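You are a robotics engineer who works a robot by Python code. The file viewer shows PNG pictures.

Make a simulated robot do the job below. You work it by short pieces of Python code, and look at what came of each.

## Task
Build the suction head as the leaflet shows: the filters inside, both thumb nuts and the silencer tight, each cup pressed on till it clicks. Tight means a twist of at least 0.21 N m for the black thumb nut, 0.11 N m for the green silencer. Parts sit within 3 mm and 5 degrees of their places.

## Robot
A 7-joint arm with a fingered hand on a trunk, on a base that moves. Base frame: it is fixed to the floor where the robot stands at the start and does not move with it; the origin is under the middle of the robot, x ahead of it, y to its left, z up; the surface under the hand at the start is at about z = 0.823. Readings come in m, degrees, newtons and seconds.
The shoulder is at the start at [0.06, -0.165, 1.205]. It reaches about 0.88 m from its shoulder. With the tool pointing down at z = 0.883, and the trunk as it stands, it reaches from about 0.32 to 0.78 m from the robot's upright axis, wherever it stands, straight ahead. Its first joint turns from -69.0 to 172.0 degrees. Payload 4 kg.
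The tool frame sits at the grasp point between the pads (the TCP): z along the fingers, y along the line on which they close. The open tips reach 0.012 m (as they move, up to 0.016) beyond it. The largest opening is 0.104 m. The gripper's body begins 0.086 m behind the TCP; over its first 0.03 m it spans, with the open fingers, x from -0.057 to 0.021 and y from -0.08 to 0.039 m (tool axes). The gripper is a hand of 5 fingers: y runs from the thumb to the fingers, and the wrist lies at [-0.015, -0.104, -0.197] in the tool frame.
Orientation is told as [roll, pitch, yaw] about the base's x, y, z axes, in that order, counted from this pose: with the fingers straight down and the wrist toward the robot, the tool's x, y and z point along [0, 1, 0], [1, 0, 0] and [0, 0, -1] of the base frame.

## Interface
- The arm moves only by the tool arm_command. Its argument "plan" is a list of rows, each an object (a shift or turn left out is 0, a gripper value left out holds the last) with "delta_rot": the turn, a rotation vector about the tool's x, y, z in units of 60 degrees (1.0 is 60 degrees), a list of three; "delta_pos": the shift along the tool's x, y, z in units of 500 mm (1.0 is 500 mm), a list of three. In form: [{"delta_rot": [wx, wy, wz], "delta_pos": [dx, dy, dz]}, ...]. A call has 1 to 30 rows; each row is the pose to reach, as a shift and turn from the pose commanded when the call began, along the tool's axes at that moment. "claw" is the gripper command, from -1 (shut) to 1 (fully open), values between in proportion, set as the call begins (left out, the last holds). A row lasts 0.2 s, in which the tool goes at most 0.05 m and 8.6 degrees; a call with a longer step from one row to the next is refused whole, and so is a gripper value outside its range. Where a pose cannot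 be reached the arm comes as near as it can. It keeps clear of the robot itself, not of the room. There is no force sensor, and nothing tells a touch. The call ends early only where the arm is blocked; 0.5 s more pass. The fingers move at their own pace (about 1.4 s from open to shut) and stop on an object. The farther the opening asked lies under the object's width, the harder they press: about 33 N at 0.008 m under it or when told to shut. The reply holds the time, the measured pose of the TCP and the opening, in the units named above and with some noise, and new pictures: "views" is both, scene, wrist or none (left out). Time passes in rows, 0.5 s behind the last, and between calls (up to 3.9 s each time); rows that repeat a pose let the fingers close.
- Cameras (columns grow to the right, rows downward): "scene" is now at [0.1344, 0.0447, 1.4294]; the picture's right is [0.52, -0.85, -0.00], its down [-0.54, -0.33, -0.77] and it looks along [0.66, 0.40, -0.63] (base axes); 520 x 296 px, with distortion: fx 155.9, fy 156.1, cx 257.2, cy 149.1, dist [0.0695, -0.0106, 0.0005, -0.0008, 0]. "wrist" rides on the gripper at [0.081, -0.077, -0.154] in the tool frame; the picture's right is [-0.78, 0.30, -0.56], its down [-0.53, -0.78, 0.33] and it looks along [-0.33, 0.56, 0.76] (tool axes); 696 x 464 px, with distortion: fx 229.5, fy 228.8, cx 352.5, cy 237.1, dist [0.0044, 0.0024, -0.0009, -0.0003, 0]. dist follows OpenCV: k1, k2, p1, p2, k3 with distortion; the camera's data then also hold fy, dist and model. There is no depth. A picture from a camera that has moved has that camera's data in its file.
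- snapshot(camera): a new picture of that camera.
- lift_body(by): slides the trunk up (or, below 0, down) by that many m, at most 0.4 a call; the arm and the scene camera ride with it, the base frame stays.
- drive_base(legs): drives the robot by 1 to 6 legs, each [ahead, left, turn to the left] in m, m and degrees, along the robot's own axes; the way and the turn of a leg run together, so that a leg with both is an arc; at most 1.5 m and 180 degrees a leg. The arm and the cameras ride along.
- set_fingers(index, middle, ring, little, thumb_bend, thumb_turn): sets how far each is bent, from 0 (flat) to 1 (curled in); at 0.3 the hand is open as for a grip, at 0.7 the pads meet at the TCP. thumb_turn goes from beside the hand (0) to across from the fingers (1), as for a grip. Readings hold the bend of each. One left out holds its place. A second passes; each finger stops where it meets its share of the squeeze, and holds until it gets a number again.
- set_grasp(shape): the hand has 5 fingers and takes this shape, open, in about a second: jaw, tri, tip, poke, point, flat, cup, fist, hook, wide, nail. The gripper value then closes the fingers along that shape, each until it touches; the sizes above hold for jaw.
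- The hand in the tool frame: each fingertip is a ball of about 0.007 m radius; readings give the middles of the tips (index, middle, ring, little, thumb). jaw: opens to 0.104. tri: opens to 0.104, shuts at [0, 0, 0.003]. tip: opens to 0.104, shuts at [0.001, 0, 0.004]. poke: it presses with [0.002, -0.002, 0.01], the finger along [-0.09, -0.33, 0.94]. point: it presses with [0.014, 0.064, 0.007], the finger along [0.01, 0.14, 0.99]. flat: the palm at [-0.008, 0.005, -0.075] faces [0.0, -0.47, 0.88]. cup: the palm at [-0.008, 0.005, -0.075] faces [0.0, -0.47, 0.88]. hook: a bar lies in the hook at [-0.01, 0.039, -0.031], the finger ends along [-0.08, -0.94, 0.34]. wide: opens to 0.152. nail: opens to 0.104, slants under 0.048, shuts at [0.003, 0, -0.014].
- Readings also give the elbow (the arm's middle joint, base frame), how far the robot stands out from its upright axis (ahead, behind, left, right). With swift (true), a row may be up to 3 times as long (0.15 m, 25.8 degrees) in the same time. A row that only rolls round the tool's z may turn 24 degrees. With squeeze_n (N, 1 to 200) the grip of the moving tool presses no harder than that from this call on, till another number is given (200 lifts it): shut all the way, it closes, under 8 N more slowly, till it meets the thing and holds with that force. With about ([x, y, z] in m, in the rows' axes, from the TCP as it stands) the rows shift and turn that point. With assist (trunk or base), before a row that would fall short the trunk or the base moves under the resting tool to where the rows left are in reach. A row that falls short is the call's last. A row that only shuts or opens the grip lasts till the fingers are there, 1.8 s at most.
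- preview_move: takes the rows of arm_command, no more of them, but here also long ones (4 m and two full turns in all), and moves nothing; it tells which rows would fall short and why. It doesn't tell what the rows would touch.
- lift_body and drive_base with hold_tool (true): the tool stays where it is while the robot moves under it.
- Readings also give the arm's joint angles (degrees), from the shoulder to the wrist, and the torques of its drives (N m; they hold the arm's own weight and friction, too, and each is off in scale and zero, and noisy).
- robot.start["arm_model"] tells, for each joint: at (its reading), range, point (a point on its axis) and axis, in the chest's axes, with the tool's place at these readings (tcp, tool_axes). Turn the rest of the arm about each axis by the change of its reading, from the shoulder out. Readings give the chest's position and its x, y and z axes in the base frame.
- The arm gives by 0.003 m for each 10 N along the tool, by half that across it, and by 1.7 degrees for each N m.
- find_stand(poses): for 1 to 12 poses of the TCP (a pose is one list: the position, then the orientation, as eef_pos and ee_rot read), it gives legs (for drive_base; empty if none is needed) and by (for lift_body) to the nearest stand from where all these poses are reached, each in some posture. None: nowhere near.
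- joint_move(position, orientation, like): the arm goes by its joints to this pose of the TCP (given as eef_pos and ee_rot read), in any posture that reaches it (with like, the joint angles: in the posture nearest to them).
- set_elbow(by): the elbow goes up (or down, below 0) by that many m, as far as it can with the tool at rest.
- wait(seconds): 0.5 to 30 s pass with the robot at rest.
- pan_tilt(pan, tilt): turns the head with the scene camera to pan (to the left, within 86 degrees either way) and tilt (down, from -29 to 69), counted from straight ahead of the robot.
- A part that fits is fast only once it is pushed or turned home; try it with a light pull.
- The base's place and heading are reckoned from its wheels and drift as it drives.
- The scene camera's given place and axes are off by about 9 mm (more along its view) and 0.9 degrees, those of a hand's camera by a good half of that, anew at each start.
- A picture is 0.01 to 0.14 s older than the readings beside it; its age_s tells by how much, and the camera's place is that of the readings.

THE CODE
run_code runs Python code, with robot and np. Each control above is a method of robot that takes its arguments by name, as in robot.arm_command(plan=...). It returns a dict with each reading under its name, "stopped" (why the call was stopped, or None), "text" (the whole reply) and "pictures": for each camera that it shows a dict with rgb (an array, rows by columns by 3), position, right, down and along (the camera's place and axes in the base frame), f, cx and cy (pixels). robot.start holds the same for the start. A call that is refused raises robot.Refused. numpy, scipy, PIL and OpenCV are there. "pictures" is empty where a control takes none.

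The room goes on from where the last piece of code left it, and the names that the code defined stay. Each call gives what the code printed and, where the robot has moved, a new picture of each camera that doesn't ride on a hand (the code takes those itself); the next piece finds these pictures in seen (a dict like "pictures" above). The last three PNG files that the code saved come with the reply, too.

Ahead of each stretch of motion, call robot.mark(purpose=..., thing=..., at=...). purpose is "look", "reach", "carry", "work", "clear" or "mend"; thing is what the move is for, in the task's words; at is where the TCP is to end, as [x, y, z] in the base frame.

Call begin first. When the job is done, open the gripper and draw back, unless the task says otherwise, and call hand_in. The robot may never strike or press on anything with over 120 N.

Request:
begin()

```text
The code runs in /workdir/runs/start0.
time: 0.0
eef_pos: [0.525, -0.2759, 1.0929]
ee_rot: [0.0, 0.2, -0.1]
finger_gap: 0.1035
shape: jaw
bend: [0.3, 0.3, 0.3, 0.3, 0.3, 0.97]
fingertips: [[0.0057, 0.0573, 0.0028], [-0.0111, 0.0599, 0.004], [-0.0279, 0.0582, 0.0], [-0.0432, 0.0566, -0.019], [0.0007, -0.0591, 0.0024]]
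joint angles: [76.5, 70.8, -58.0, 115.0, -110.7, 81.6, -138.8]
joint torques: [12.91, 3.37, 7.36, -1.17, -0.26, -0.7, 0.04]
elbow: [0.1869, -0.4821, 1.1825]
trunk travel left (down, up): [-0.7, 0.21]
robot x, y, heading: [-0.0026, -0.0006, -0.1]
stands out: [0.602, 0.24, 0.24, 0.559]
chest position: [0.0015, -0.0044, 1.2043]
chest axes: [[1.0, 0.0, -0.002], [0.0, 1.0, 0.0034], [0.002, -0.0034, 1.0]]
head pan, tilt: [31.3, 39.2]
at 0 s; pictures: scene
```

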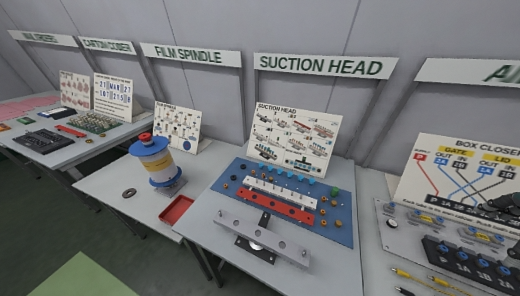

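```python
from PIL import Image
import cv2
print(robot.start.keys())
for k,v in robot.start.items():
    if k not in('pictures','text'): print(k,v)
s=robot.snapshot(camera='scene'); w=robot.snapshot(camera='wrist')
print(s['text'])
for n,r in (('scene',s),('wrist',w)):
    p=r['pictures'][n]
    print({k:v for k,v in p.items() if k!='rgb'})
    Image.fromarray(p['rgb']).resize((p['rgb'].shape[1]*3,p['rgb'].shape[0]*3),Image.LANCZOS).save(n+'.png')
```

```text
dict_keys(['stopped', 'text', 'time', 'eef_pos', 'ee_rot', 'finger_gap', 'shape', 'bend', 'fingertips', 'joint angles', 'joint torques', 'elbow', 'trunk travel left (down, up)', 'robot x, y, heading', 'stands out', 'chest position', 'chest axes', 'head pan, tilt', 'pictures', 'arm_model'])
stopped None
time 0.0
eef_pos [0.525, -0.2759, 1.0929]
ee_rot [0.0, 0.2, -0.1]
finger_gap 0.1035
shape jaw
bend [0.3, 0.3, 0.3, 0.3, 0.3, 0.97]
fingertips [[0.0057, 0.0573, 0.0028], [-0.0111, 0.0599, 0.004], [-0.0279, 0.0582, 0.0], [-0.0432, 0.0566, -0.019], [0.0007, -0.0591, 0.0024]]
joint angles [76.5, 70.8, -58.0, 115.0, -110.7, 81.6, -138.8]
joint torques [12.91, 3.37, 7.36, -1.17, -0.26, -0.7, 0.04]
elbow [0.1869, -0.4821, 1.1825]
trunk travel left (down, up) [-0.7, 0.21]
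robot x, y, heading [-0.0026, -0.0006, -0.1]
stands out [0.602, 0.24, 0.24, 0.559]
chest position [0.0015, -0.0044, 1.2043]
chest axes [[1.0, 0.0, -0.002], [0.0, 1.0, 0.0034], [0.002, -0.0034, 1.0]]
head pan, tilt [31.3, 39.2]
arm_model {'at': [76.51, 70.8, -58.02, 114.98, -110.74, 81.55, -138.82], 'range': [[-66.0, 170.0], [-23.0, 147.0], [-147.0, 147.0], [2.0, 144.0], [-164.0, 164.0], [-115.0, 115.0], [-172.0, 172.0]], 'point': [[0.0576, -0.0909, 0.0003], [0.0576, -0.1609, 0.0006], [0.0902, -0.2572, -0.0068], [0.1844, -0.4764, -0.0176], [0.2677, -0.4243, 0.0176], [0.4162, -0.2823, 0.0892], [0.4494, -0.2825, 0.0453]], 'axis': [[0.0, -1.0, 0.0034], [-0.2313, -0.0033, -0.9729], [0.3199, -0.9446, -0.0728], [-0.2905, -0.171, 0.9415], [0.6823, 0.6528, 0.3291], [-0.5245, 0.7507, -0.4016], [0.604, -0.0044, -0.797]], 'slides': [False, False, False, False, False, False, False], 'tcp': [0.5211, -0.2684, -0.1079], 'tool_axes': [[0.0004, 1.0, -0.0052], [1.0, -0.0003, 0.0027], [0.0027, -0.0052, -1.0]]}
taken
{'position': array([0.1344, 0.0447, 1.4294]), 'right': array([ 0.5198, -0.8543, -0.004 ]), 'down': array([-0.5416, -0.326 , -0.7749]), 'along': array([ 0.6606,  0.4049, -0.6321]), 'f': 155.9, 'cx': 257.2, 'cy': 149.1, 'fy': 156.1, 'dist': array([ 0.0695, -0.0106,  0.0005, -0.0008,  0.    ]), 'model': 'radial', 'age_s': 0.114}
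{'position': array([ 0.4502, -0.1942,  1.2478]), 'right': array([ 0.296 , -0.7765,  0.5562]), 'down': array([-0.7774, -0.5342, -0.3321]), 'along': array([ 0.555 , -0.3341, -0.7618]), 'f': 229.5, 'cx': 352.5, 'cy': 237.1, 'fy': 228.8, 'dist': array([ 0.0044,  0.0024, -0.0009, -0.0003,  0.    ]), 'model': 'radial', 'age_s': 0.101}
at 0 s; pictures: scene.png
```

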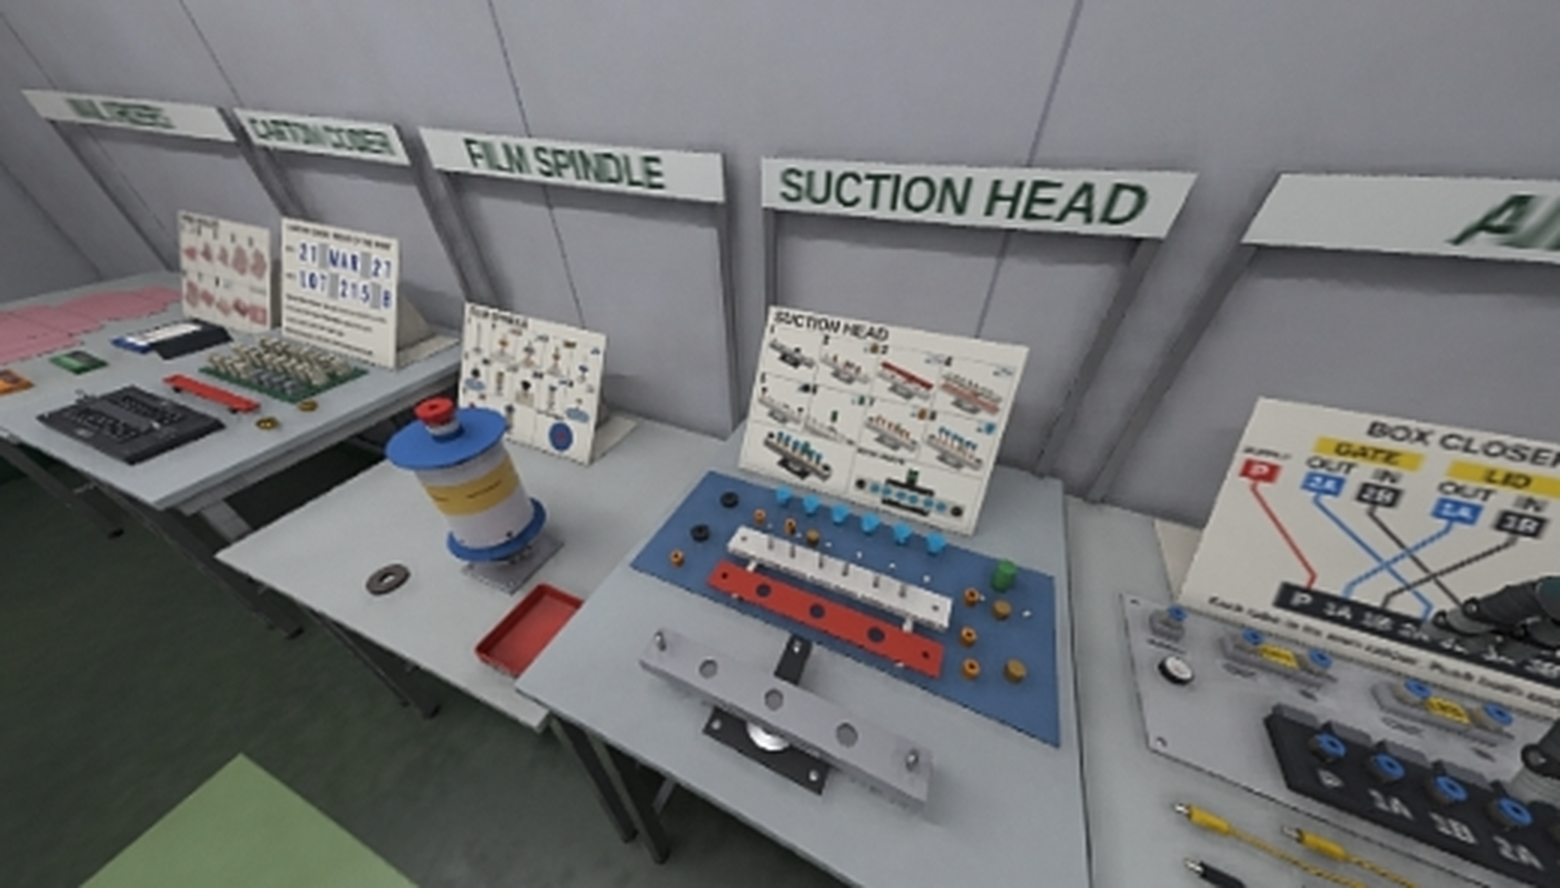

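View /workdir/runs/start0/wrist.png

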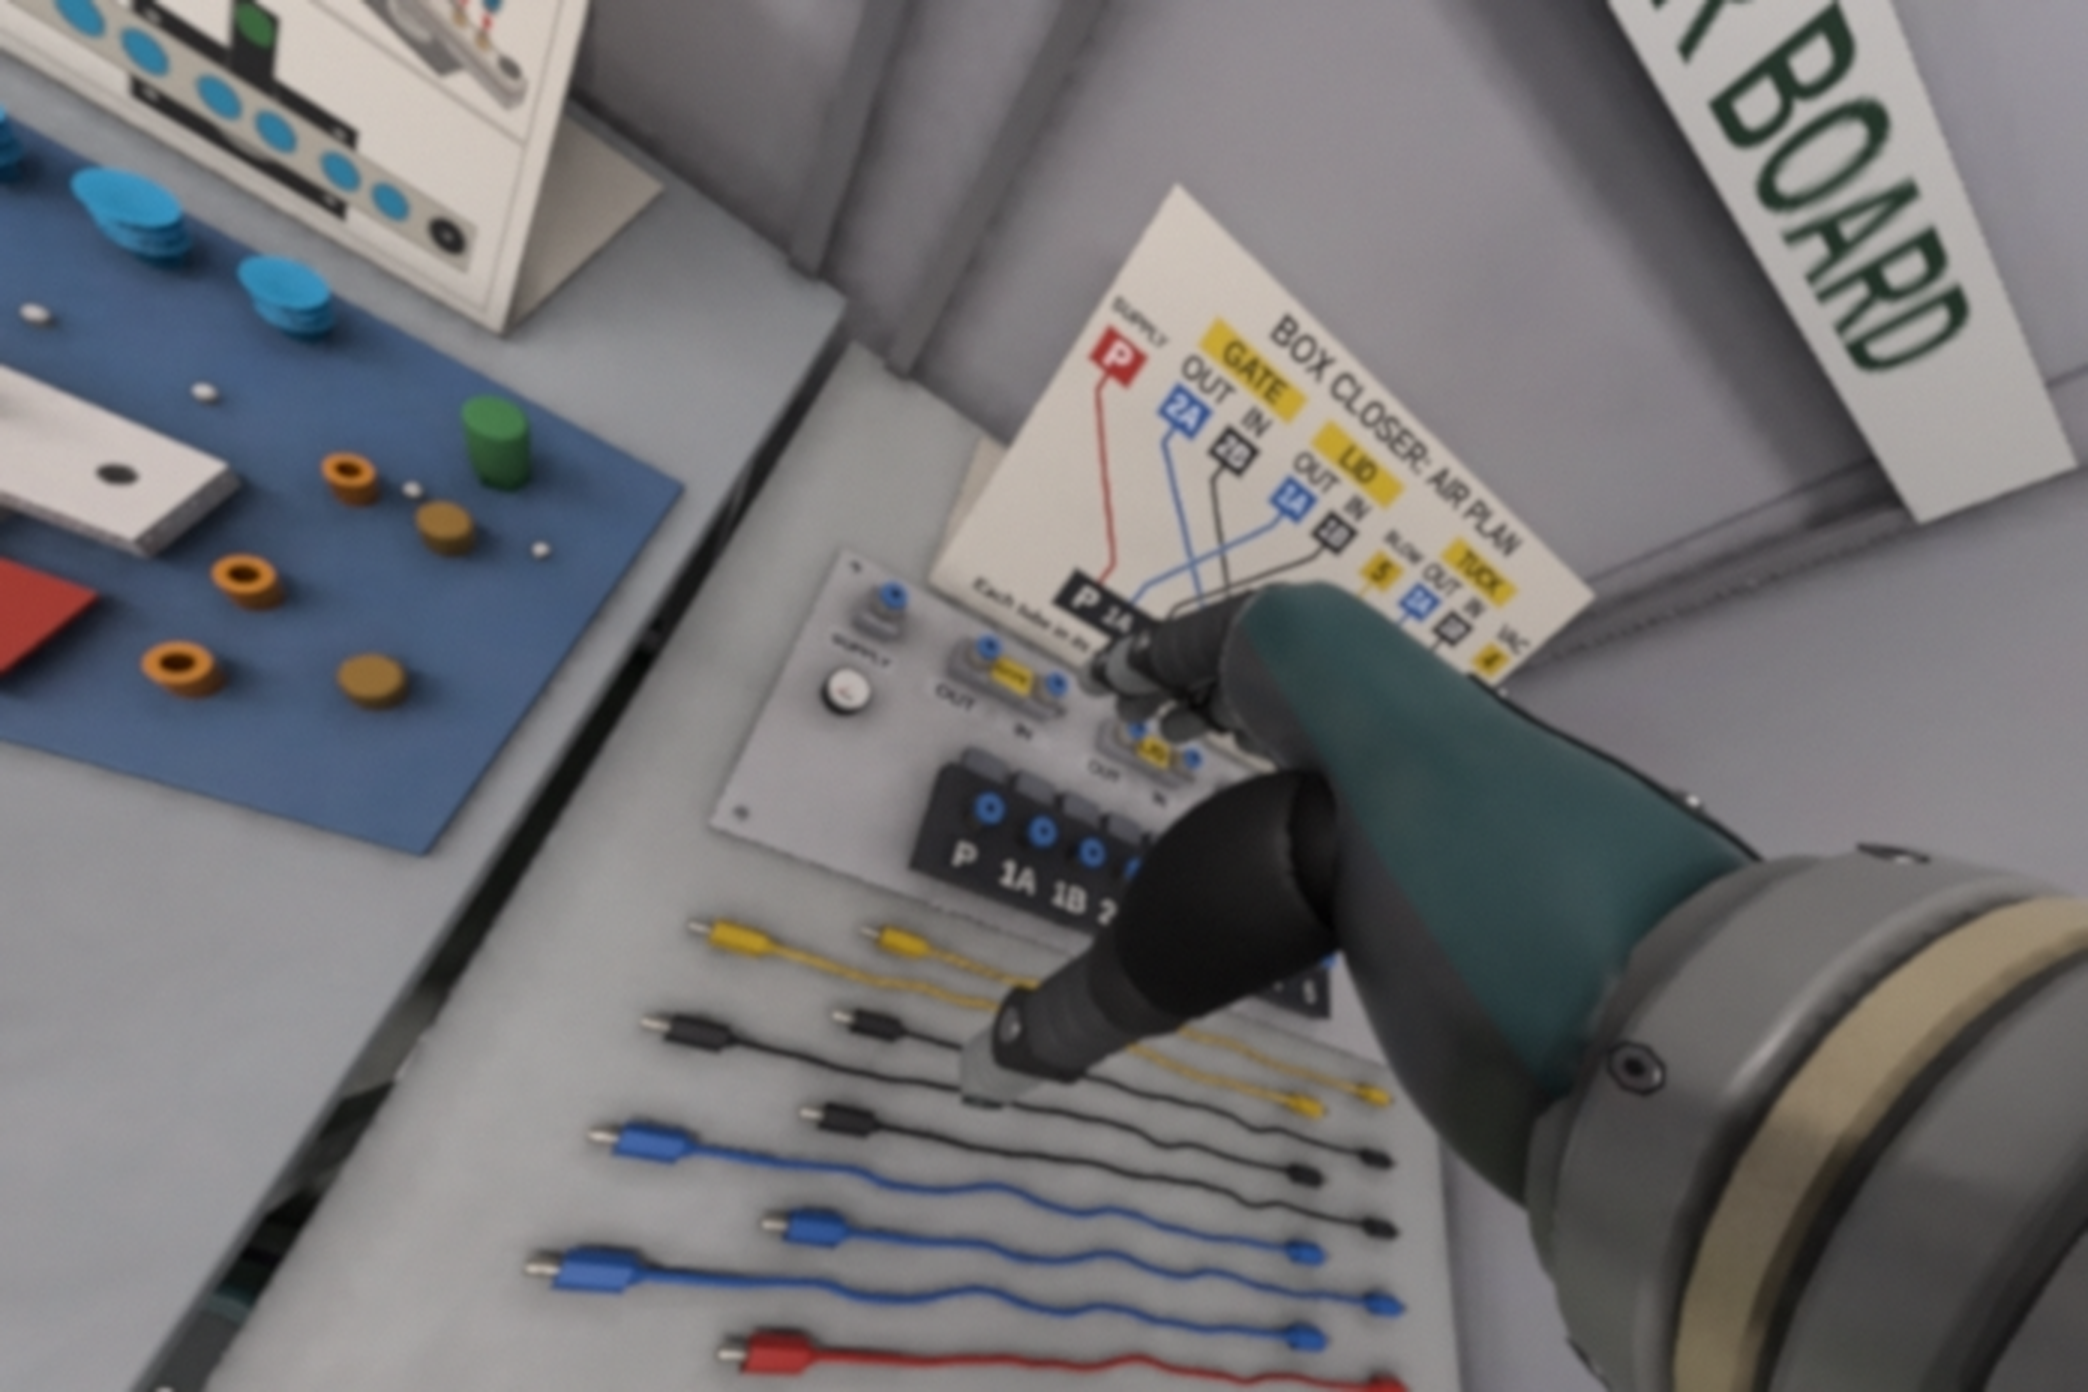

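```python
import os
from scipy.spatial.transform import Rotation as Rot
np.set_printoptions(precision=4,suppress=True,linewidth=160)
def shot(cam,n=4):
    ps=[robot.snapshot(camera=cam)['pictures'][cam] for i in range(n)]
    p=dict(ps[-1]); p['rgb']=np.mean([q['rgb'].astype(float) for q in ps],0).round().astype(np.uint8)
    for k in ('position','right','down','along'): p[k]=np.mean([q[k] for q in ps],0)
    return p
def Kof(p): return np.array([[p['f'],0,p['cx']],[0,p['fy'],p['cy']],[0,0,1.]])
def Rof(p): return np.stack([p['right'],p['down'],p['along']],1)
def ray(p,u,v):
    x=cv2.undistortPointsIter(np.array([[[u,v]]],float),Kof(p),np.array(p['dist']),None,None,(3,50,1e-9))[0,0]
    d=Rof(p)@np.array([x[0],x[1],1.]); return d/np.linalg.norm(d)
def onz(p,u,v,z):
    d=ray(p,u,v); return p['position']+d*(z-p['position'][2])/d[2]
def proj(p,X):
    X=np.atleast_2d(np.array(X,float)); c=(X-p['position'])@Rof(p)
    return cv2.projectPoints(c,np.zeros(3),np.zeros(3),Kof(p),np.array(p['dist']))[0][:,0]
def crop(p,box,s,name,grid=0):
    x0,y0,x1,y1=box
    im=Image.fromarray(p['rgb']).crop(box).resize(((x1-x0)*s,(y1-y0)*s),Image.BICUBIC)
    if grid:
        from PIL import ImageDraw
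        d=ImageDraw.Draw(im)
        for x in range((x0//grid+1)*grid,x1,grid):
            X=(x-x0+.5)*s; d.line([X,0,X,8],fill='yellow'); d.text((X+2,8),str(x),fill='yellow')
        for y in range((y0//grid+1)*grid,y1,grid):
            Y=(y-y0+.5)*s; d.line([0,Y,8,Y],fill='yellow'); d.text((10,Y-5),str(y),fill='yellow')
    im.save(name)
S0=shot('scene',8); W0=shot('wrist',4)
crop(S0,(200,90,370,280),7,'a.png',10)
for n,(u,v) in dict(matNL=(210.5,189),matNR=(353,248),matFR=(351.5,192),matFL=(236,157),tabNL=(172,228),tabFR=(355,161)).items():
    print(n,[onz(S0,u,v,z) for z in (0.823,0.86,0.9)])
for n,(u,v) in dict(matNR=(141.5,284),matFR=(227,162),tabFR=(281,99)).items():
    print(n,[onz(W0,u,v,z) for z in (0.823,0.86,0.9)])
```

```text
matNL [array([0.4056, 0.4668, 0.823 ]), array([0.3891, 0.4411, 0.86  ]), array([0.3712, 0.4132, 0.9   ])]
matNR [array([ 0.4849, -0.1179,  0.823 ]), array([ 0.4635, -0.108 ,  0.86  ]), array([ 0.4404, -0.0973,  0.9   ])]
matFR [array([ 0.7267, -0.0893,  0.823 ]), array([ 0.6906, -0.0811,  0.86  ]), array([ 0.6515, -0.0722,  0.9   ])]
matFL [array([0.6431, 0.5007, 0.823 ]), array([0.6121, 0.4729, 0.86  ]), array([0.5785, 0.4428, 0.9   ])]
tabNL [array([0.2076, 0.4636, 0.823 ]), array([0.2031, 0.4381, 0.86  ]), array([0.1983, 0.4104, 0.9   ])]
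tabFR [array([ 0.9571, -0.0805,  0.823 ]), array([ 0.9069, -0.0729,  0.86  ]), array([ 0.8526, -0.0646,  0.9   ])]
matNR [array([ 0.49  , -0.1097,  0.823 ]), array([ 0.4866, -0.1171,  0.86  ]), array([ 0.4828, -0.125 ,  0.9   ])]
matFR [array([ 0.7379, -0.0771,  0.823 ]), array([ 0.7129, -0.0873,  0.86  ]), array([ 0.6858, -0.0983,  0.9   ])]
tabFR [array([ 0.988 , -0.0625,  0.823 ]), array([ 0.9412, -0.074 ,  0.86  ]), array([ 0.8905, -0.0864,  0.9   ])]
at 0 s; pictures: a.png
```

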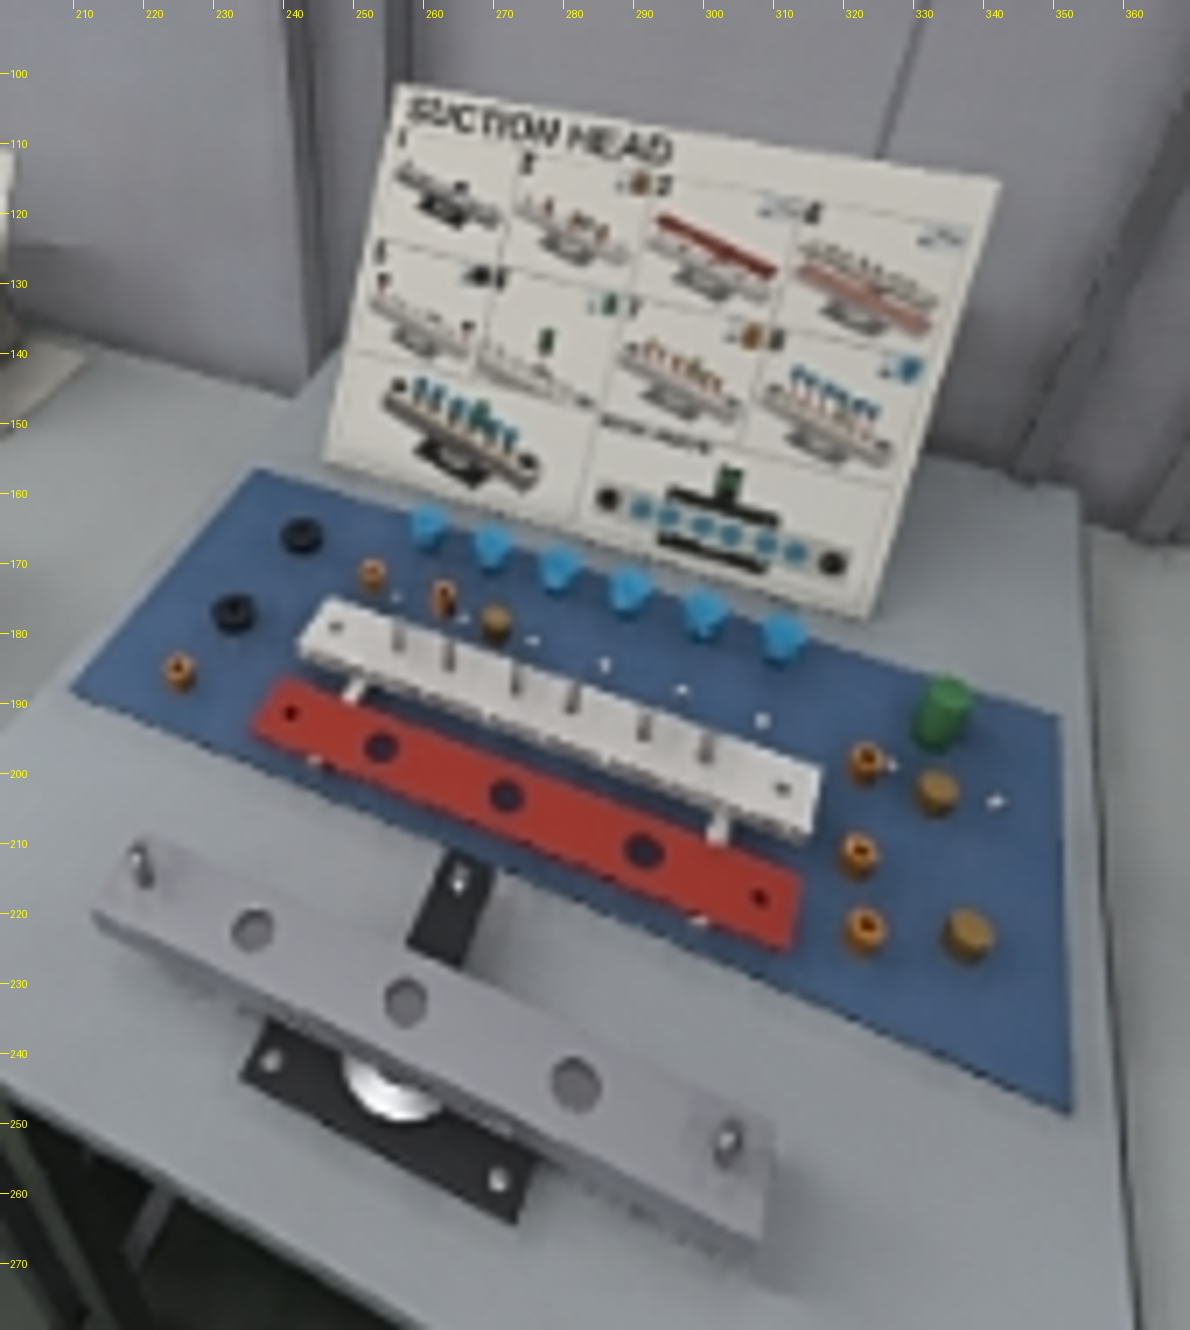

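```python
def px(X,Y,box=(200,90),s=7): return (box[0]+X/s-.5, box[1]+Y/s-.5)
pts=dict(gasL=(291,713),gasR=(759,898),studL=(146,882),studR=(726,1160),well1=(252,929),well2=(405,1002),well3=(575,1084),sil=(459,880),plL=(335,626),plR=(782,789),nut1=(302,537),nut2=(234,614),cupL=(428,540),cupR=(782,655),green=(935,740),fil3=(968,940),slL=(180,675),
 lfBL=(325,460),lfBR=(868,618),baseNL=(240,1078),baseNR=(517,1223))
for n,(X,Y) in pts.items():
    print(n,[onz(S0,*px(X,Y),z)[:2] for z in (0.83,0.85,0.87,0.89,0.91)])
for z in (0.83,0.85,0.87,0.89,0.91):
    print(z,np.linalg.norm(onz(S0,*px(*pts['gasL']),z)-onz(S0,*px(*pts['gasR']),z)),np.linalg.norm(onz(S0,*px(*pts['studL']),z)-onz(S0,*px(*pts['studR']),z)),np.linalg.norm(onz(S0,*px(*pts['plL']),z)-onz(S0,*px(*pts['plR']),z)))
print([onz(S0,*px(X,Y),0.825) for X,Y in ((0,1085),(400,1325))])
```

```text
gasL [array([0.4636, 0.3336]), array([0.4527, 0.324 ]), array([0.4417, 0.3144]), array([0.4307, 0.3047]), array([0.4197, 0.2951])]
gasR [array([0.5016, 0.0393]), array([0.4893, 0.0394]), array([0.4771, 0.0396]), array([0.4648, 0.0398]), array([0.4526, 0.04  ])]
studL [array([0.3309, 0.3377]), array([0.3243, 0.3279]), array([0.3177, 0.3181]), array([0.3112, 0.3083]), array([0.3046, 0.2986])]
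studR [array([0.372 , 0.0164]), array([0.3641, 0.0174]), array([0.3562, 0.0183]), array([0.3482, 0.0193]), array([0.3403, 0.0202])]
well1 [array([0.3405, 0.27  ]), array([0.3336, 0.2624]), array([0.3267, 0.2549]), array([0.3199, 0.2474]), array([0.313 , 0.2399])]
well2 [array([0.3518, 0.1789]), array([0.3445, 0.1744]), array([0.3373, 0.17  ]), array([0.33  , 0.1655]), array([0.3228, 0.161 ])]
well3 [array([0.3634, 0.0885]), array([0.3558, 0.0871]), array([0.3481, 0.0856]), array([0.3405, 0.0841]), array([0.3329, 0.0827])]
sil [array([0.4227, 0.1862]), array([0.4131, 0.1815]), array([0.4035, 0.1768]), array([0.3939, 0.1721]), array([0.3842, 0.1673])]
plL [array([0.5379, 0.3496]), array([0.5245, 0.3395]), array([0.511 , 0.3293]), array([0.4975, 0.3191]), array([0.4841, 0.3089])]
plR [array([0.5751, 0.0473]), array([0.5604, 0.0473]), array([0.5457, 0.0472]), array([0.531 , 0.0471]), array([0.5163, 0.047 ])]
nut1 [array([0.5969, 0.4202]), array([0.5815, 0.4076]), array([0.566 , 0.3951]), array([0.5506, 0.3826]), array([0.5352, 0.3701])]
nut2 [array([0.5101, 0.4172]), array([0.4976, 0.4048]), array([0.4851, 0.3924]), array([0.4725, 0.38  ]), array([0.46  , 0.3675])]
cupL [array([0.6439, 0.3359]), array([0.6269, 0.3262]), array([0.6099, 0.3165]), array([0.5929, 0.3068]), array([0.5759, 0.2971])]
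cupR [array([0.6754, 0.076 ]), array([0.6573, 0.075 ]), array([0.6393, 0.0739]), array([0.6212, 0.0729]), array([0.6032, 0.0718])]
green [array([ 0.6595, -0.0232]), array([ 0.642 , -0.0209]), array([ 0.6245, -0.0187]), array([ 0.607 , -0.0164]), array([ 0.5894, -0.0141])]
fil3 [array([ 0.5386, -0.0612]), array([ 0.5251, -0.0577]), array([ 0.5116, -0.0541]), array([ 0.4981, -0.0506]), array([ 0.4846, -0.0471])]
slL [array([0.45  , 0.4153]), array([0.4394, 0.4029]), array([0.4289, 0.3906]), array([0.4184, 0.3782]), array([0.4079, 0.3658])]
lfBL [array([0.6792, 0.4556]), array([0.661 , 0.4418]), array([0.6429, 0.4281]), array([0.6247, 0.4144]), array([0.6065, 0.4007])]
lfBR [array([0.7388, 0.0348]), array([0.7186, 0.0352]), array([0.6985, 0.0355]), array([0.6783, 0.0358]), array([0.6581, 0.0361])]
baseNL [array([0.2804, 0.2306]), array([0.2755, 0.2244]), array([0.2707, 0.2182]), array([0.2658, 0.212 ]), array([0.2609, 0.2058])]
baseNR [array([0.2996, 0.0884]), array([0.2941, 0.087 ]), array([0.2886, 0.0855]), array([0.2831, 0.084 ]), array([0.2776, 0.0826])]
0.83 0.29681154227713635 0.3238713248891061 0.30457701279866306
0.85 0.2869079205795342 0.31306480754212224 0.2944142829755511
0.87 0.27700429888193207 0.3022582901951384 0.2842515531524393
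0.89 0.2671006771843299 0.2914517728481545 0.2740888233293273
0.91 0.2571970554867277 0.28064525550117064 0.2639260935062155
[array([0.2197, 0.3321, 0.825 ]), array([0.2441, 0.1159, 0.825 ])]
at 0 s; pictures: none, as the robot has not moved
```

```python
AM=robot.start['arm_model']
q0=np.array(AM['at']); PT=np.array(AM['point']); AX=np.array(AM['axis']); AX/=np.linalg.norm(AX,axis=1)[:,None]
TCP0=np.array(AM['tcp']); TA0=np.array(AM['tool_axes']).T; RNG=np.array(AM['range'])
def fk(q,full=False):
    R=np.eye(3); t=np.zeros(3); P=[];A=[]
    for i in range(7):
        a=R@AX[i]; p=R@PT[i]+t; P.append(p);A.append(a)
        Ri=Rot.from_rotvec(a*np.radians(q[i]-q0[i])).as_matrix()
        R=Ri@R; t=Ri@(t-p)+p
    x=R@TCP0+t
    if full: return x,R@TA0,np.array(P),np.array(A)
    return x,R@TA0
RD=np.array([[0,1,0],[1,0,0],[0,0,-1.]]).T
def Rrpy(r,p,y): return Rot.from_euler('xyz',[r,p,y],degrees=True).as_matrix()@RD
def rpy(R): return Rot.from_matrix(R@RD.T).as_euler('xyz',degrees=True)
def ik(x,R,q,it=100,center=0.02):
    q=np.array(q,float)
    mid=RNG.mean(1); half=(RNG[:,1]-RNG[:,0])/2
    for k in range(it):
        xx,RR,P,A=fk(q,True)
        e=np.r_[x-xx,0.3*Rot.from_matrix(R@RR.T).as_rotvec()]
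        J=np.vstack([np.cross(A,xx-P).T,0.3*A.T])
        Ji=J.T@np.linalg.inv(J@J.T+1e-4*np.eye(6))
        dq=Ji@e
        if k<it-15: dq+=(np.eye(7)-Ji@J)@(-center*5*((q-mid)/half)**3)
        dq*=min(1,0.25/np.abs(dq).max())
        q=np.clip(q+np.degrees(dq),RNG[:,0],RNG[:,1])
    return q,np.linalg.norm(e)
def chest(stand,zc=1.204):
    Rz=Rot.from_euler('z',stand[2],degrees=True).as_matrix(); return np.array([stand[0],stand[1],zc]),Rz
th=7.5; f_=np.array([np.cos(np.radians(th)),np.sin(np.radians(th)),0]); l_=np.array([-f_[1],f_[0],0])
B=np.array([0.33,0.165,0])
for back,left,zc in ((0.41,0.10,1.204),(0.41,0.16,1.204),(0.41,0.10,1.30),(0.45,0.12,1.25)):
    c=B-back*f_+left*l_; cp,Rz=chest((c[0],c[1],th),zc)
    print('stand',back,left,zc,c)
    for n,X in dict(studL=(0.31,0.31,0.91),studR=(0.35,0.02,0.91),nut1=(0.59,0.42,0.84),cupL=(0.64,0.335,0.85),green=(0.66,-0.02,0.85),fil=(0.54,-0.06,0.84)).items():
        out=[]
        for yaw in ((-90,-60,-30,0,30,60,90,120,150) if 'stud' in n else (0,)):
            q,e=ik(Rz.T@(np.array(X)-cp),Rz.T@Rrpy(0,0,th+yaw),q0,60)
            out.append((yaw,round(e,3)))
            if yaw==0: qq=q
        print(n,out,qq.round())
```

```text
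stand 0.41 0.1 1.204 [-0.0895  0.2106  0.    ]
studL [(-90, np.float64(0.0)), (-60, np.float64(0.0)), (-30, np.float64(0.0)), (0, np.float64(0.0)), (30, np.float64(0.0)), (60, np.float64(0.0)), (90, np.float64(0.143)), (120, np.float64(0.333)), (150, np.float64(0.472))] [  91.   21. -111.  128. -137.   87.  -66.]
studR [(-90, np.float64(0.0)), (-60, np.float64(0.0)), (-30, np.float64(0.0)), (0, np.float64(0.0)), (30, np.float64(0.0)), (60, np.float64(0.238)), (90, np.float64(0.38)), (120, np.float64(0.497)), (150, np.float64(0.638))] [  43.   84.  -64.  136. -141.   59. -115.]
nut1 [(0, np.float64(0.0))] [  79.   -4. -105.   46. -124.   52. -112.]
cupL [(0, np.float64(0.0))] [  80.    5. -103.   46. -120.   48. -122.]
green [(0, np.float64(0.0))] [  74.   45.  -89.   56. -105.   39. -161.]
fil [(0, np.float64(0.0))] [  62.   66.  -82.   88. -122.   40. -145.]
stand 0.41 0.16 1.204 [-0.0974  0.2701  0.    ]
studL [(-90, np.float64(0.0)), (-60, np.float64(0.0)), (-30, np.float64(0.0)), (0, np.float64(0.0)), (30, np.float64(0.0)), (60, np.float64(0.0)), (90, np.float64(0.193)), (120, np.float64(0.358)), (150, np.float64(0.484))] [  83.   35. -105.  134. -143.   88.  -76.]
studR [(-90, np.float64(0.0)), (-60, np.float64(0.0)), (-30, np.float64(0.0)), (0, np.float64(0.0)), (30, np.float64(0.046)), (60, np.float64(0.317)), (90, np.float64(0.428)), (120, np.float64(0.547)), (150, np.float64(0.846))] [  38.   93.  -61.  131. -135.   46. -122.]
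nut1 [(0, np.float64(0.0))] [  80.    6. -105.   56. -126.   52. -111.]
cupL [(0, np.float64(0.0))] [  80.   14. -102.   53. -121.   47. -124.]
green [(0, np.float64(0.03))] [  73.   45.  -87.   47.  -93.   38. -172.]
fil [(0, np.float64(0.0))] [  61.   69.  -80.   81. -110.   36. -160.]
stand 0.41 0.1 1.3 [-0.0895  0.2106  0.    ]
studL [(-90, np.float64(0.0)), (-60, np.float64(0.0)), (-30, np.float64(0.0)), (0, np.float64(0.0)), (30, np.float64(0.0)), (60, np.float64(0.0)), (90, np.float64(0.162)), (120, np.float64(0.386)), (150, np.float64(0.533))] [  75.   21. -113.  119. -153.   86.  -68.]
studR [(-90, np.float64(0.0)), (-60, np.float64(0.0)), (-30, np.float64(0.0)), (0, np.float64(0.0)), (30, np.float64(0.0)), (60, np.float64(0.271)), (90, np.float64(0.435)), (120, np.float64(0.561)), (150, np.float64(0.665))] [  30.   77.  -66.  127. -159.   52. -109.]
nut1 [(0, np.float64(0.0))] [  67.  -14. -106.   22. -124.   41. -120.]
cupL [(0, np.float64(0.0))] [  69.   -4. -103.   24. -118.   37. -131.]
green [(0, np.float64(0.0))] [  65.   36.  -89.   41.  -99.   29. -171.]
fil [(0, np.float64(0.0))] [  57.   59.  -88.   77. -128.   28. -140.]
stand 0.45 0.12 1.25 [-0.1318  0.2252  0.    ]
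studL [(-90, np.float64(0.0)), (-60, np.float64(0.0)), (-30, np.float64(0.0)), (0, np.float64(0.0)), (30, np.float64(0.0)), (60, np.float64(0.0)), (90, np.float64(0.213)), (120, np.float64(0.397)), (150, np.float64(0.546))] [  80.   27. -108.  120. -146.   83.  -76.]
studR [(-90, np.float64(0.0)), (-60, np.float64(0.0)), (-30, np.float64(0.0)), (0, np.float64(0.0)), (30, np.float64(0.0)), (60, np.float64(0.278)), (90, np.float64(0.434)), (120, np.float64(0.57)), (150, np.float64(0.781))] [  42.   79.  -67.  124. -144.   53. -119.]
nut1 [(0, np.float64(0.002))] [  70.  -18.  -99.    7. -115.   40. -138.]
cupL [(0, np.float64(0.02))] [  73.   -7. -102.   14. -106.   38. -145.]
green [(0, np.float64(0.11))] [  69.   27.  -78.   20.  -90.   37. -172.]
fil [(0, np.float64(0.0))] [  64.   58.  -89.   71. -113.   31. -154.]
at 0 s; pictures: none, as the robot has not moved
```

```python
robot.mark(purpose='reach',thing='suction head work place',at=[0.47,-0.015,1.093])
r=robot.drive_base(legs=[[-0.072,0.196,7.6]])
print(r['text'])
r=robot.pan_tilt(pan=-4,tilt=48)
print(r['text'])
S1=shot('scene',8); W1=shot('wrist',4)
crop(S1,(160,50,360,240),7,'a.png',10)
crop(W1,(0,0,696,464),3,'b.png',20)
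```

```text
time: 2.1
eef_pos: [0.4748, -0.0158, 1.093]
ee_rot: [0.1, 0.1, 7.4]
finger_gap: 0.1035
shape: jaw
bend: [0.3, 0.3, 0.3, 0.3, 0.3, 0.97]
fingertips: [[0.0057, 0.0573, 0.0028], [-0.0111, 0.0599, 0.004], [-0.0279, 0.0582, 0.0], [-0.0432, 0.0566, -0.019], [0.0007, -0.0591, 0.0024]]
joint angles: [76.5, 70.7, -58.0, 115.0, -110.7, 81.6, -138.8]
joint torques: [12.33, 3.9, 7.22, -1.61, -0.27, -0.81, 0.04]
elbow: [0.1656, -0.2627, 1.1855]
trunk travel left (down, up): [-0.7, 0.21]
robot x, y, heading: [-0.0826, 0.1861, 7.5]
stands out: [0.602, 0.24, 0.24, 0.559]
chest position: [-0.0804, 0.1844, 1.2044]
chest axes: [[0.9915, 0.1304, -0.0018], [-0.1304, 0.9915, 0.003], [0.0022, -0.0027, 1.0]]
head pan, tilt: [31.3, 39.2]
time: 3.5
eef_pos: [0.4751, -0.0159, 1.0929]
ee_rot: [0.2, 0.1, 7.4]
finger_gap: 0.1035
shape: jaw
bend: [0.3, 0.3, 0.3, 0.3, 0.3, 0.97]
fingertips: [[0.0057, 0.0573, 0.0028], [-0.0111, 0.0599, 0.004], [-0.0279, 0.0582, 0.0], [-0.0432, 0.0566, -0.019], [0.0007, -0.0591, 0.0024]]
joint angles: [76.6, 70.7, -58.0, 114.9, -110.7, 81.6, -138.8]
joint torques: [12.76, 3.05, 7.11, -0.84, -0.29, -0.73, 0.06]
elbow: [0.1669, -0.2627, 1.1857]
trunk travel left (down, up): [-0.7, 0.21]
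robot x, y, heading: [-0.0827, 0.1865, 7.5]
stands out: [0.602, 0.24, 0.24, 0.559]
chest position: [-0.0803, 0.1842, 1.2044]
chest axes: [[0.9915, 0.1303, -0.002], [-0.1303, 0.9915, 0.0035], [0.0024, -0.0032, 1.0]]
head pan, tilt: [-4.1, 48.0]
at 3 s; pictures: scene, a.png
```

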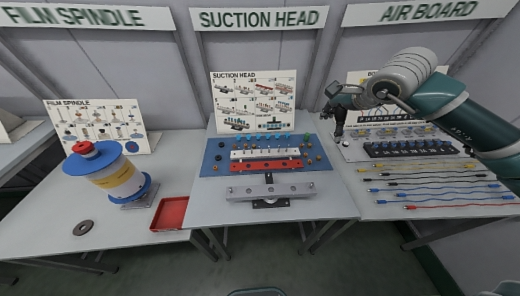

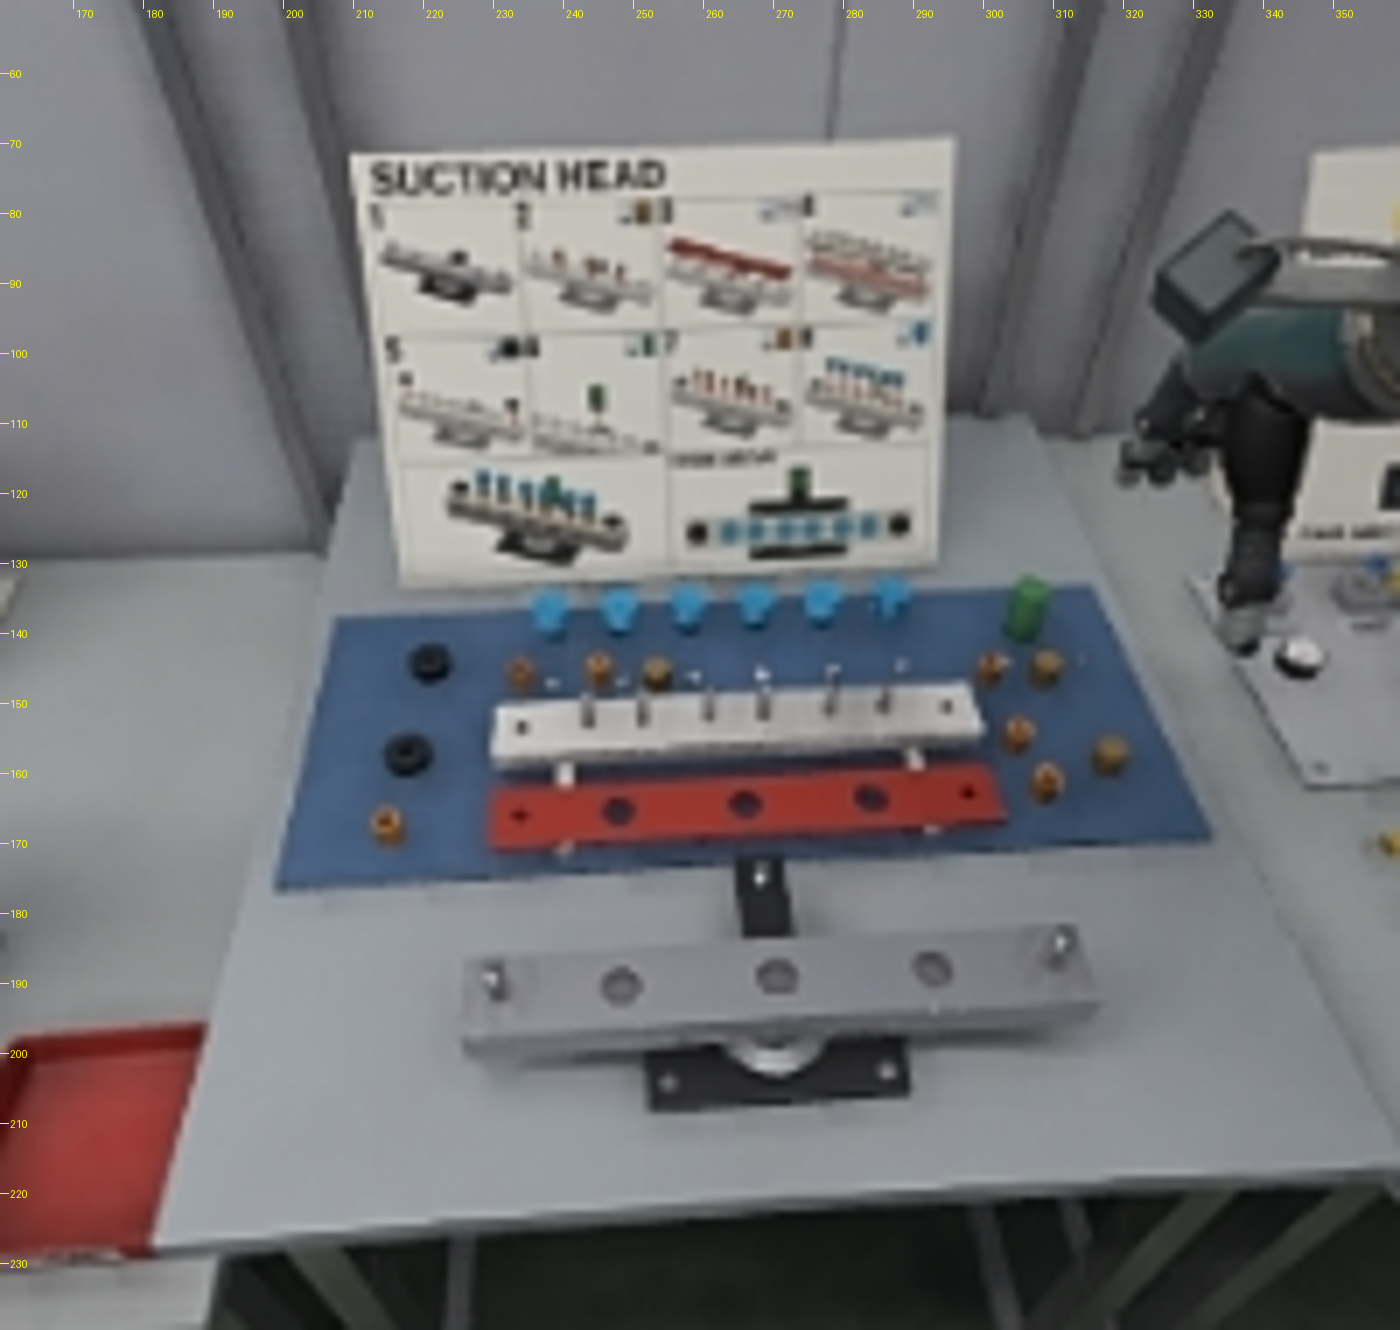

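View /workdir/runs/start0/b.png

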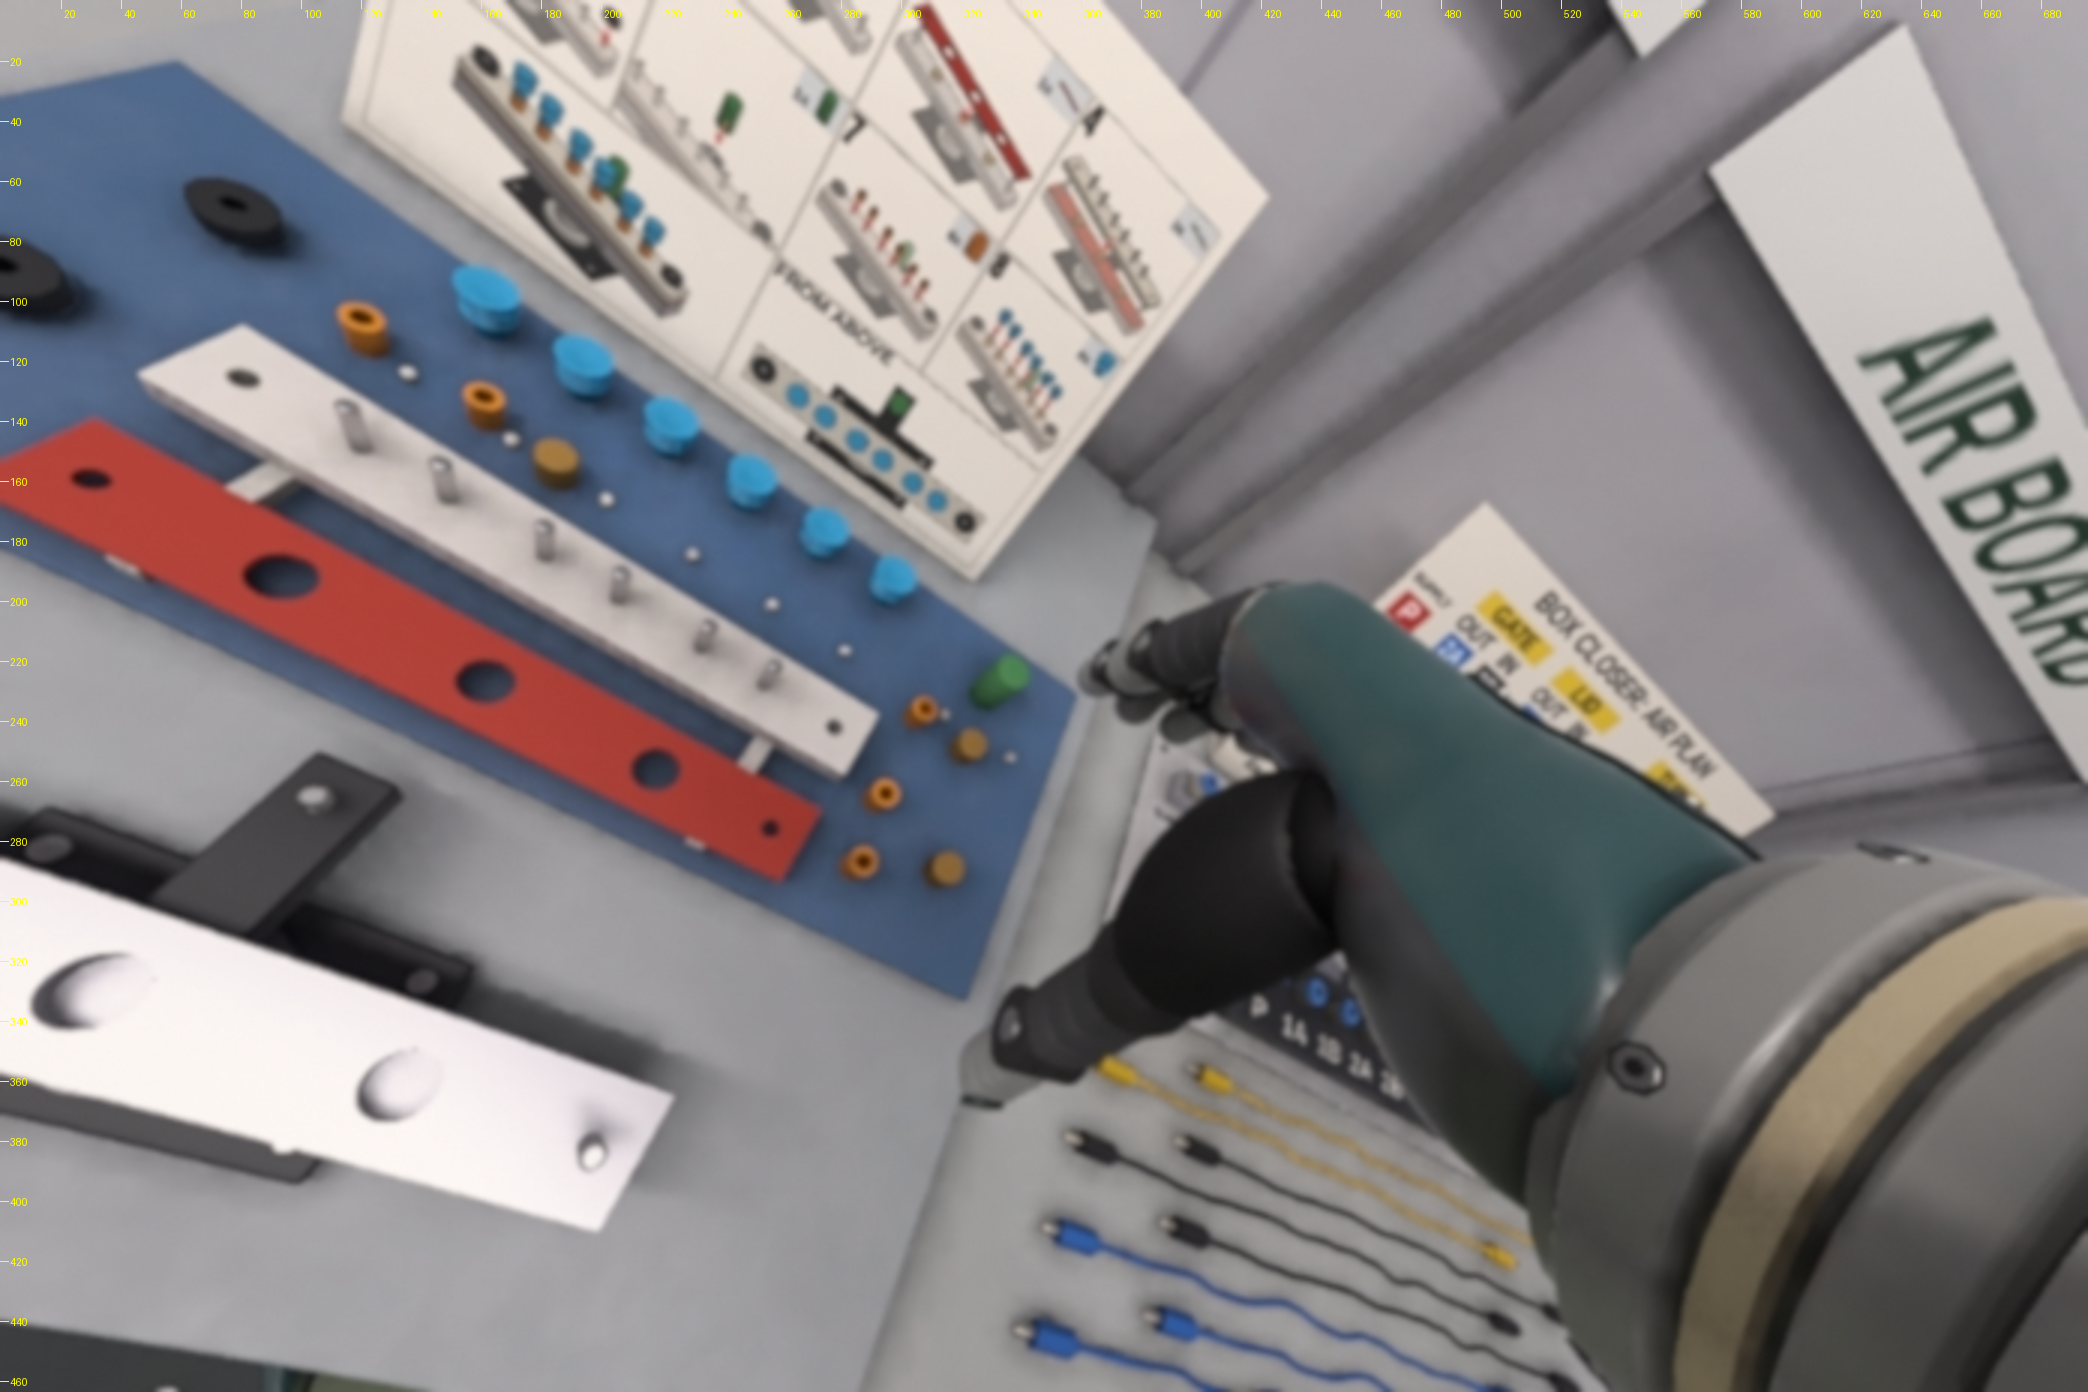

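```python
def tri(obs):
    A=np.zeros((3,3));b=np.zeros(3);L=[]
    for p,(u,v) in obs:
        d=ray(p,u,v); M=np.eye(3)-np.outer(d,d); A+=M; b+=M@p['position']; L.append((M,p['position']))
    X=np.linalg.solve(A,b); return X,[round(float(np.linalg.norm(M@(X-o))*1000),1) for M,o in L]
a0=lambda X,Y:px(X,Y,(200,90),7); a1=lambda X,Y:px(X,Y,(160,50),7); b3=lambda X,Y:px(X,Y,(0,0),3)
LF={}
LF['BL']=tri([(S0,a0(325,460)),(S1,a1(402,587)),(W1,b3(343,123))])
LF['BR']=tri([(S0,a0(868,618)),(S1,a1(938,570)),(W1,b3(975,580)),(W0,b3(503,333))])
LF['TR']=tri([(S0,a0(1001,181)),(S1,a1(955,138)),(W1,b3(1269,195))])
LF['TL']=tri([(S0,a0(395,85)),(S1,a1(350,153))])
print(LF)
print('matNR',tri([(S1,a1(1213,838)),(W1,b3(965,1001)),(W0,b3(425,853))]))
print('matFL',tri([(S1,a1(336,618)),(W1,b3(178,60))]))
print('fil3',tri([(S1,a1(1110,750)),(W1,b3(947,868)),(W0,b3(372,675))]))
print('well2',tri([(S1,a1(776,975)),(W1,b3(92,990))]))
print('well3',tri([(S1,a1(932,968)),(W1,b3(400,1084))]))
print('gasR',tri([(S1,a1(967,792)),(W1,b3(770,828))]))
print('plR',tri([(S1,a1(947,706)),(W1,b3(834,727)),(W0,b3(117,474))]))
def state(r): return np.array(r['eef_pos']),Rrpy(*r['ee_rot'])
x,R=state(r)
CT=R.T@(W1['position']-x); CR=R.T@Rof(W1); print(CT,CR.T)
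def vcam(x,R):
    p=dict(W1); p['position']=x+R@CT; M=R@CR; p['right'],p['down'],p['along']=M.T; return p
C=[LF[k][0] for k in('TL','TR','BR','BL')]
for x,o in (((0.55,0.25,0.98),(0,0,7.5)),((0.56,0.27,0.98),(0,-15,7.5)),((0.58,0.22,0.98),(0,-25,7.5)),((0.58,0.22,0.98),(0,-25,20)),((0.56,0.20,0.97),(0,-20,7.5)),((0.6,0.15,0.97),(0,-20,7.5))):
    p=vcam(np.array(x),Rrpy(*o)); print(x,o,p['position'],proj(p,C).round().tolist())
```

```text
{'BL': (array([0.6976, 0.4649, 0.8204]), [7.2, 2.6, 8.6]), 'BR': (array([0.7444, 0.034 , 0.8321]), [5.5, 11.6, 11.3, 7.7]), 'TR': (array([0.8472, 0.0563, 1.1135]), [2.0, 7.0, 7.9]), 'TL': (array([0.8081, 0.464 , 1.1039]), [1.2, 1.2])}
matNR (array([ 0.4878, -0.1162,  0.833 ]), [7.4, 8.3, 5.0])
matFL (array([0.6608, 0.5068, 0.8244]), [5.6, 5.6])
fil3 (array([ 0.5411, -0.0578,  0.8526]), [7.9, 7.8, 5.0])
well2 (array([0.3387, 0.1653, 0.8839]), [0.2, 0.2])
well3 (array([0.3498, 0.081 , 0.88  ]), [1.1, 1.1])
gasR (array([0.5157, 0.0328, 0.8196]), [0.5, 0.5])
plR (array([0.5662, 0.0473, 0.8606]), [7.4, 7.4, 4.5])
[ 0.0817 -0.0763 -0.1548] [[-0.7759  0.2963 -0.5568]
 [-0.5354 -0.7762  0.333 ]
 [-0.3335  0.5565  0.761 ]]
(0.55, 0.25, 0.98) (0, 0, 7.5) [0.4636 0.3211 1.1348] [[370.0, -160.0], [599.0, 168.0], [427.0, 279.0], [226.0, 136.0]]
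(0.56, 0.27, 0.98) (0, -15, 7.5) [0.4365 0.3362 1.1097] [[344.0, -25.0], [541.0, 194.0], [416.0, 310.0], [210.0, 182.0]]
(0.58, 0.22, 0.98) (0, -25, 7.5) [0.4359 0.2834 1.088 ] [[286.0, -18.0], [496.0, 191.0], [390.0, 321.0], [148.0, 185.0]]
(0.58, 0.22, 0.98) (0, -25, 20) [0.4256 0.2507 1.088 ] [[332.0, 32.0], [527.0, 220.0], [403.0, 350.0], [197.0, 189.0]]
(0.56, 0.2, 0.97) (0, -20, 7.5) [0.4257 0.2647 1.0893] [[290.0, -64.0], [505.0, 168.0], [390.0, 297.0], [158.0, 155.0]]
(0.6, 0.15, 0.97) (0, -20, 7.5) [0.4657 0.2147 1.0893] [[226.0, -142.0], [494.0, 153.0], [369.0, 298.0], [86.0, 133.0]]
at 3 s; pictures: none, as the robot has not moved
```

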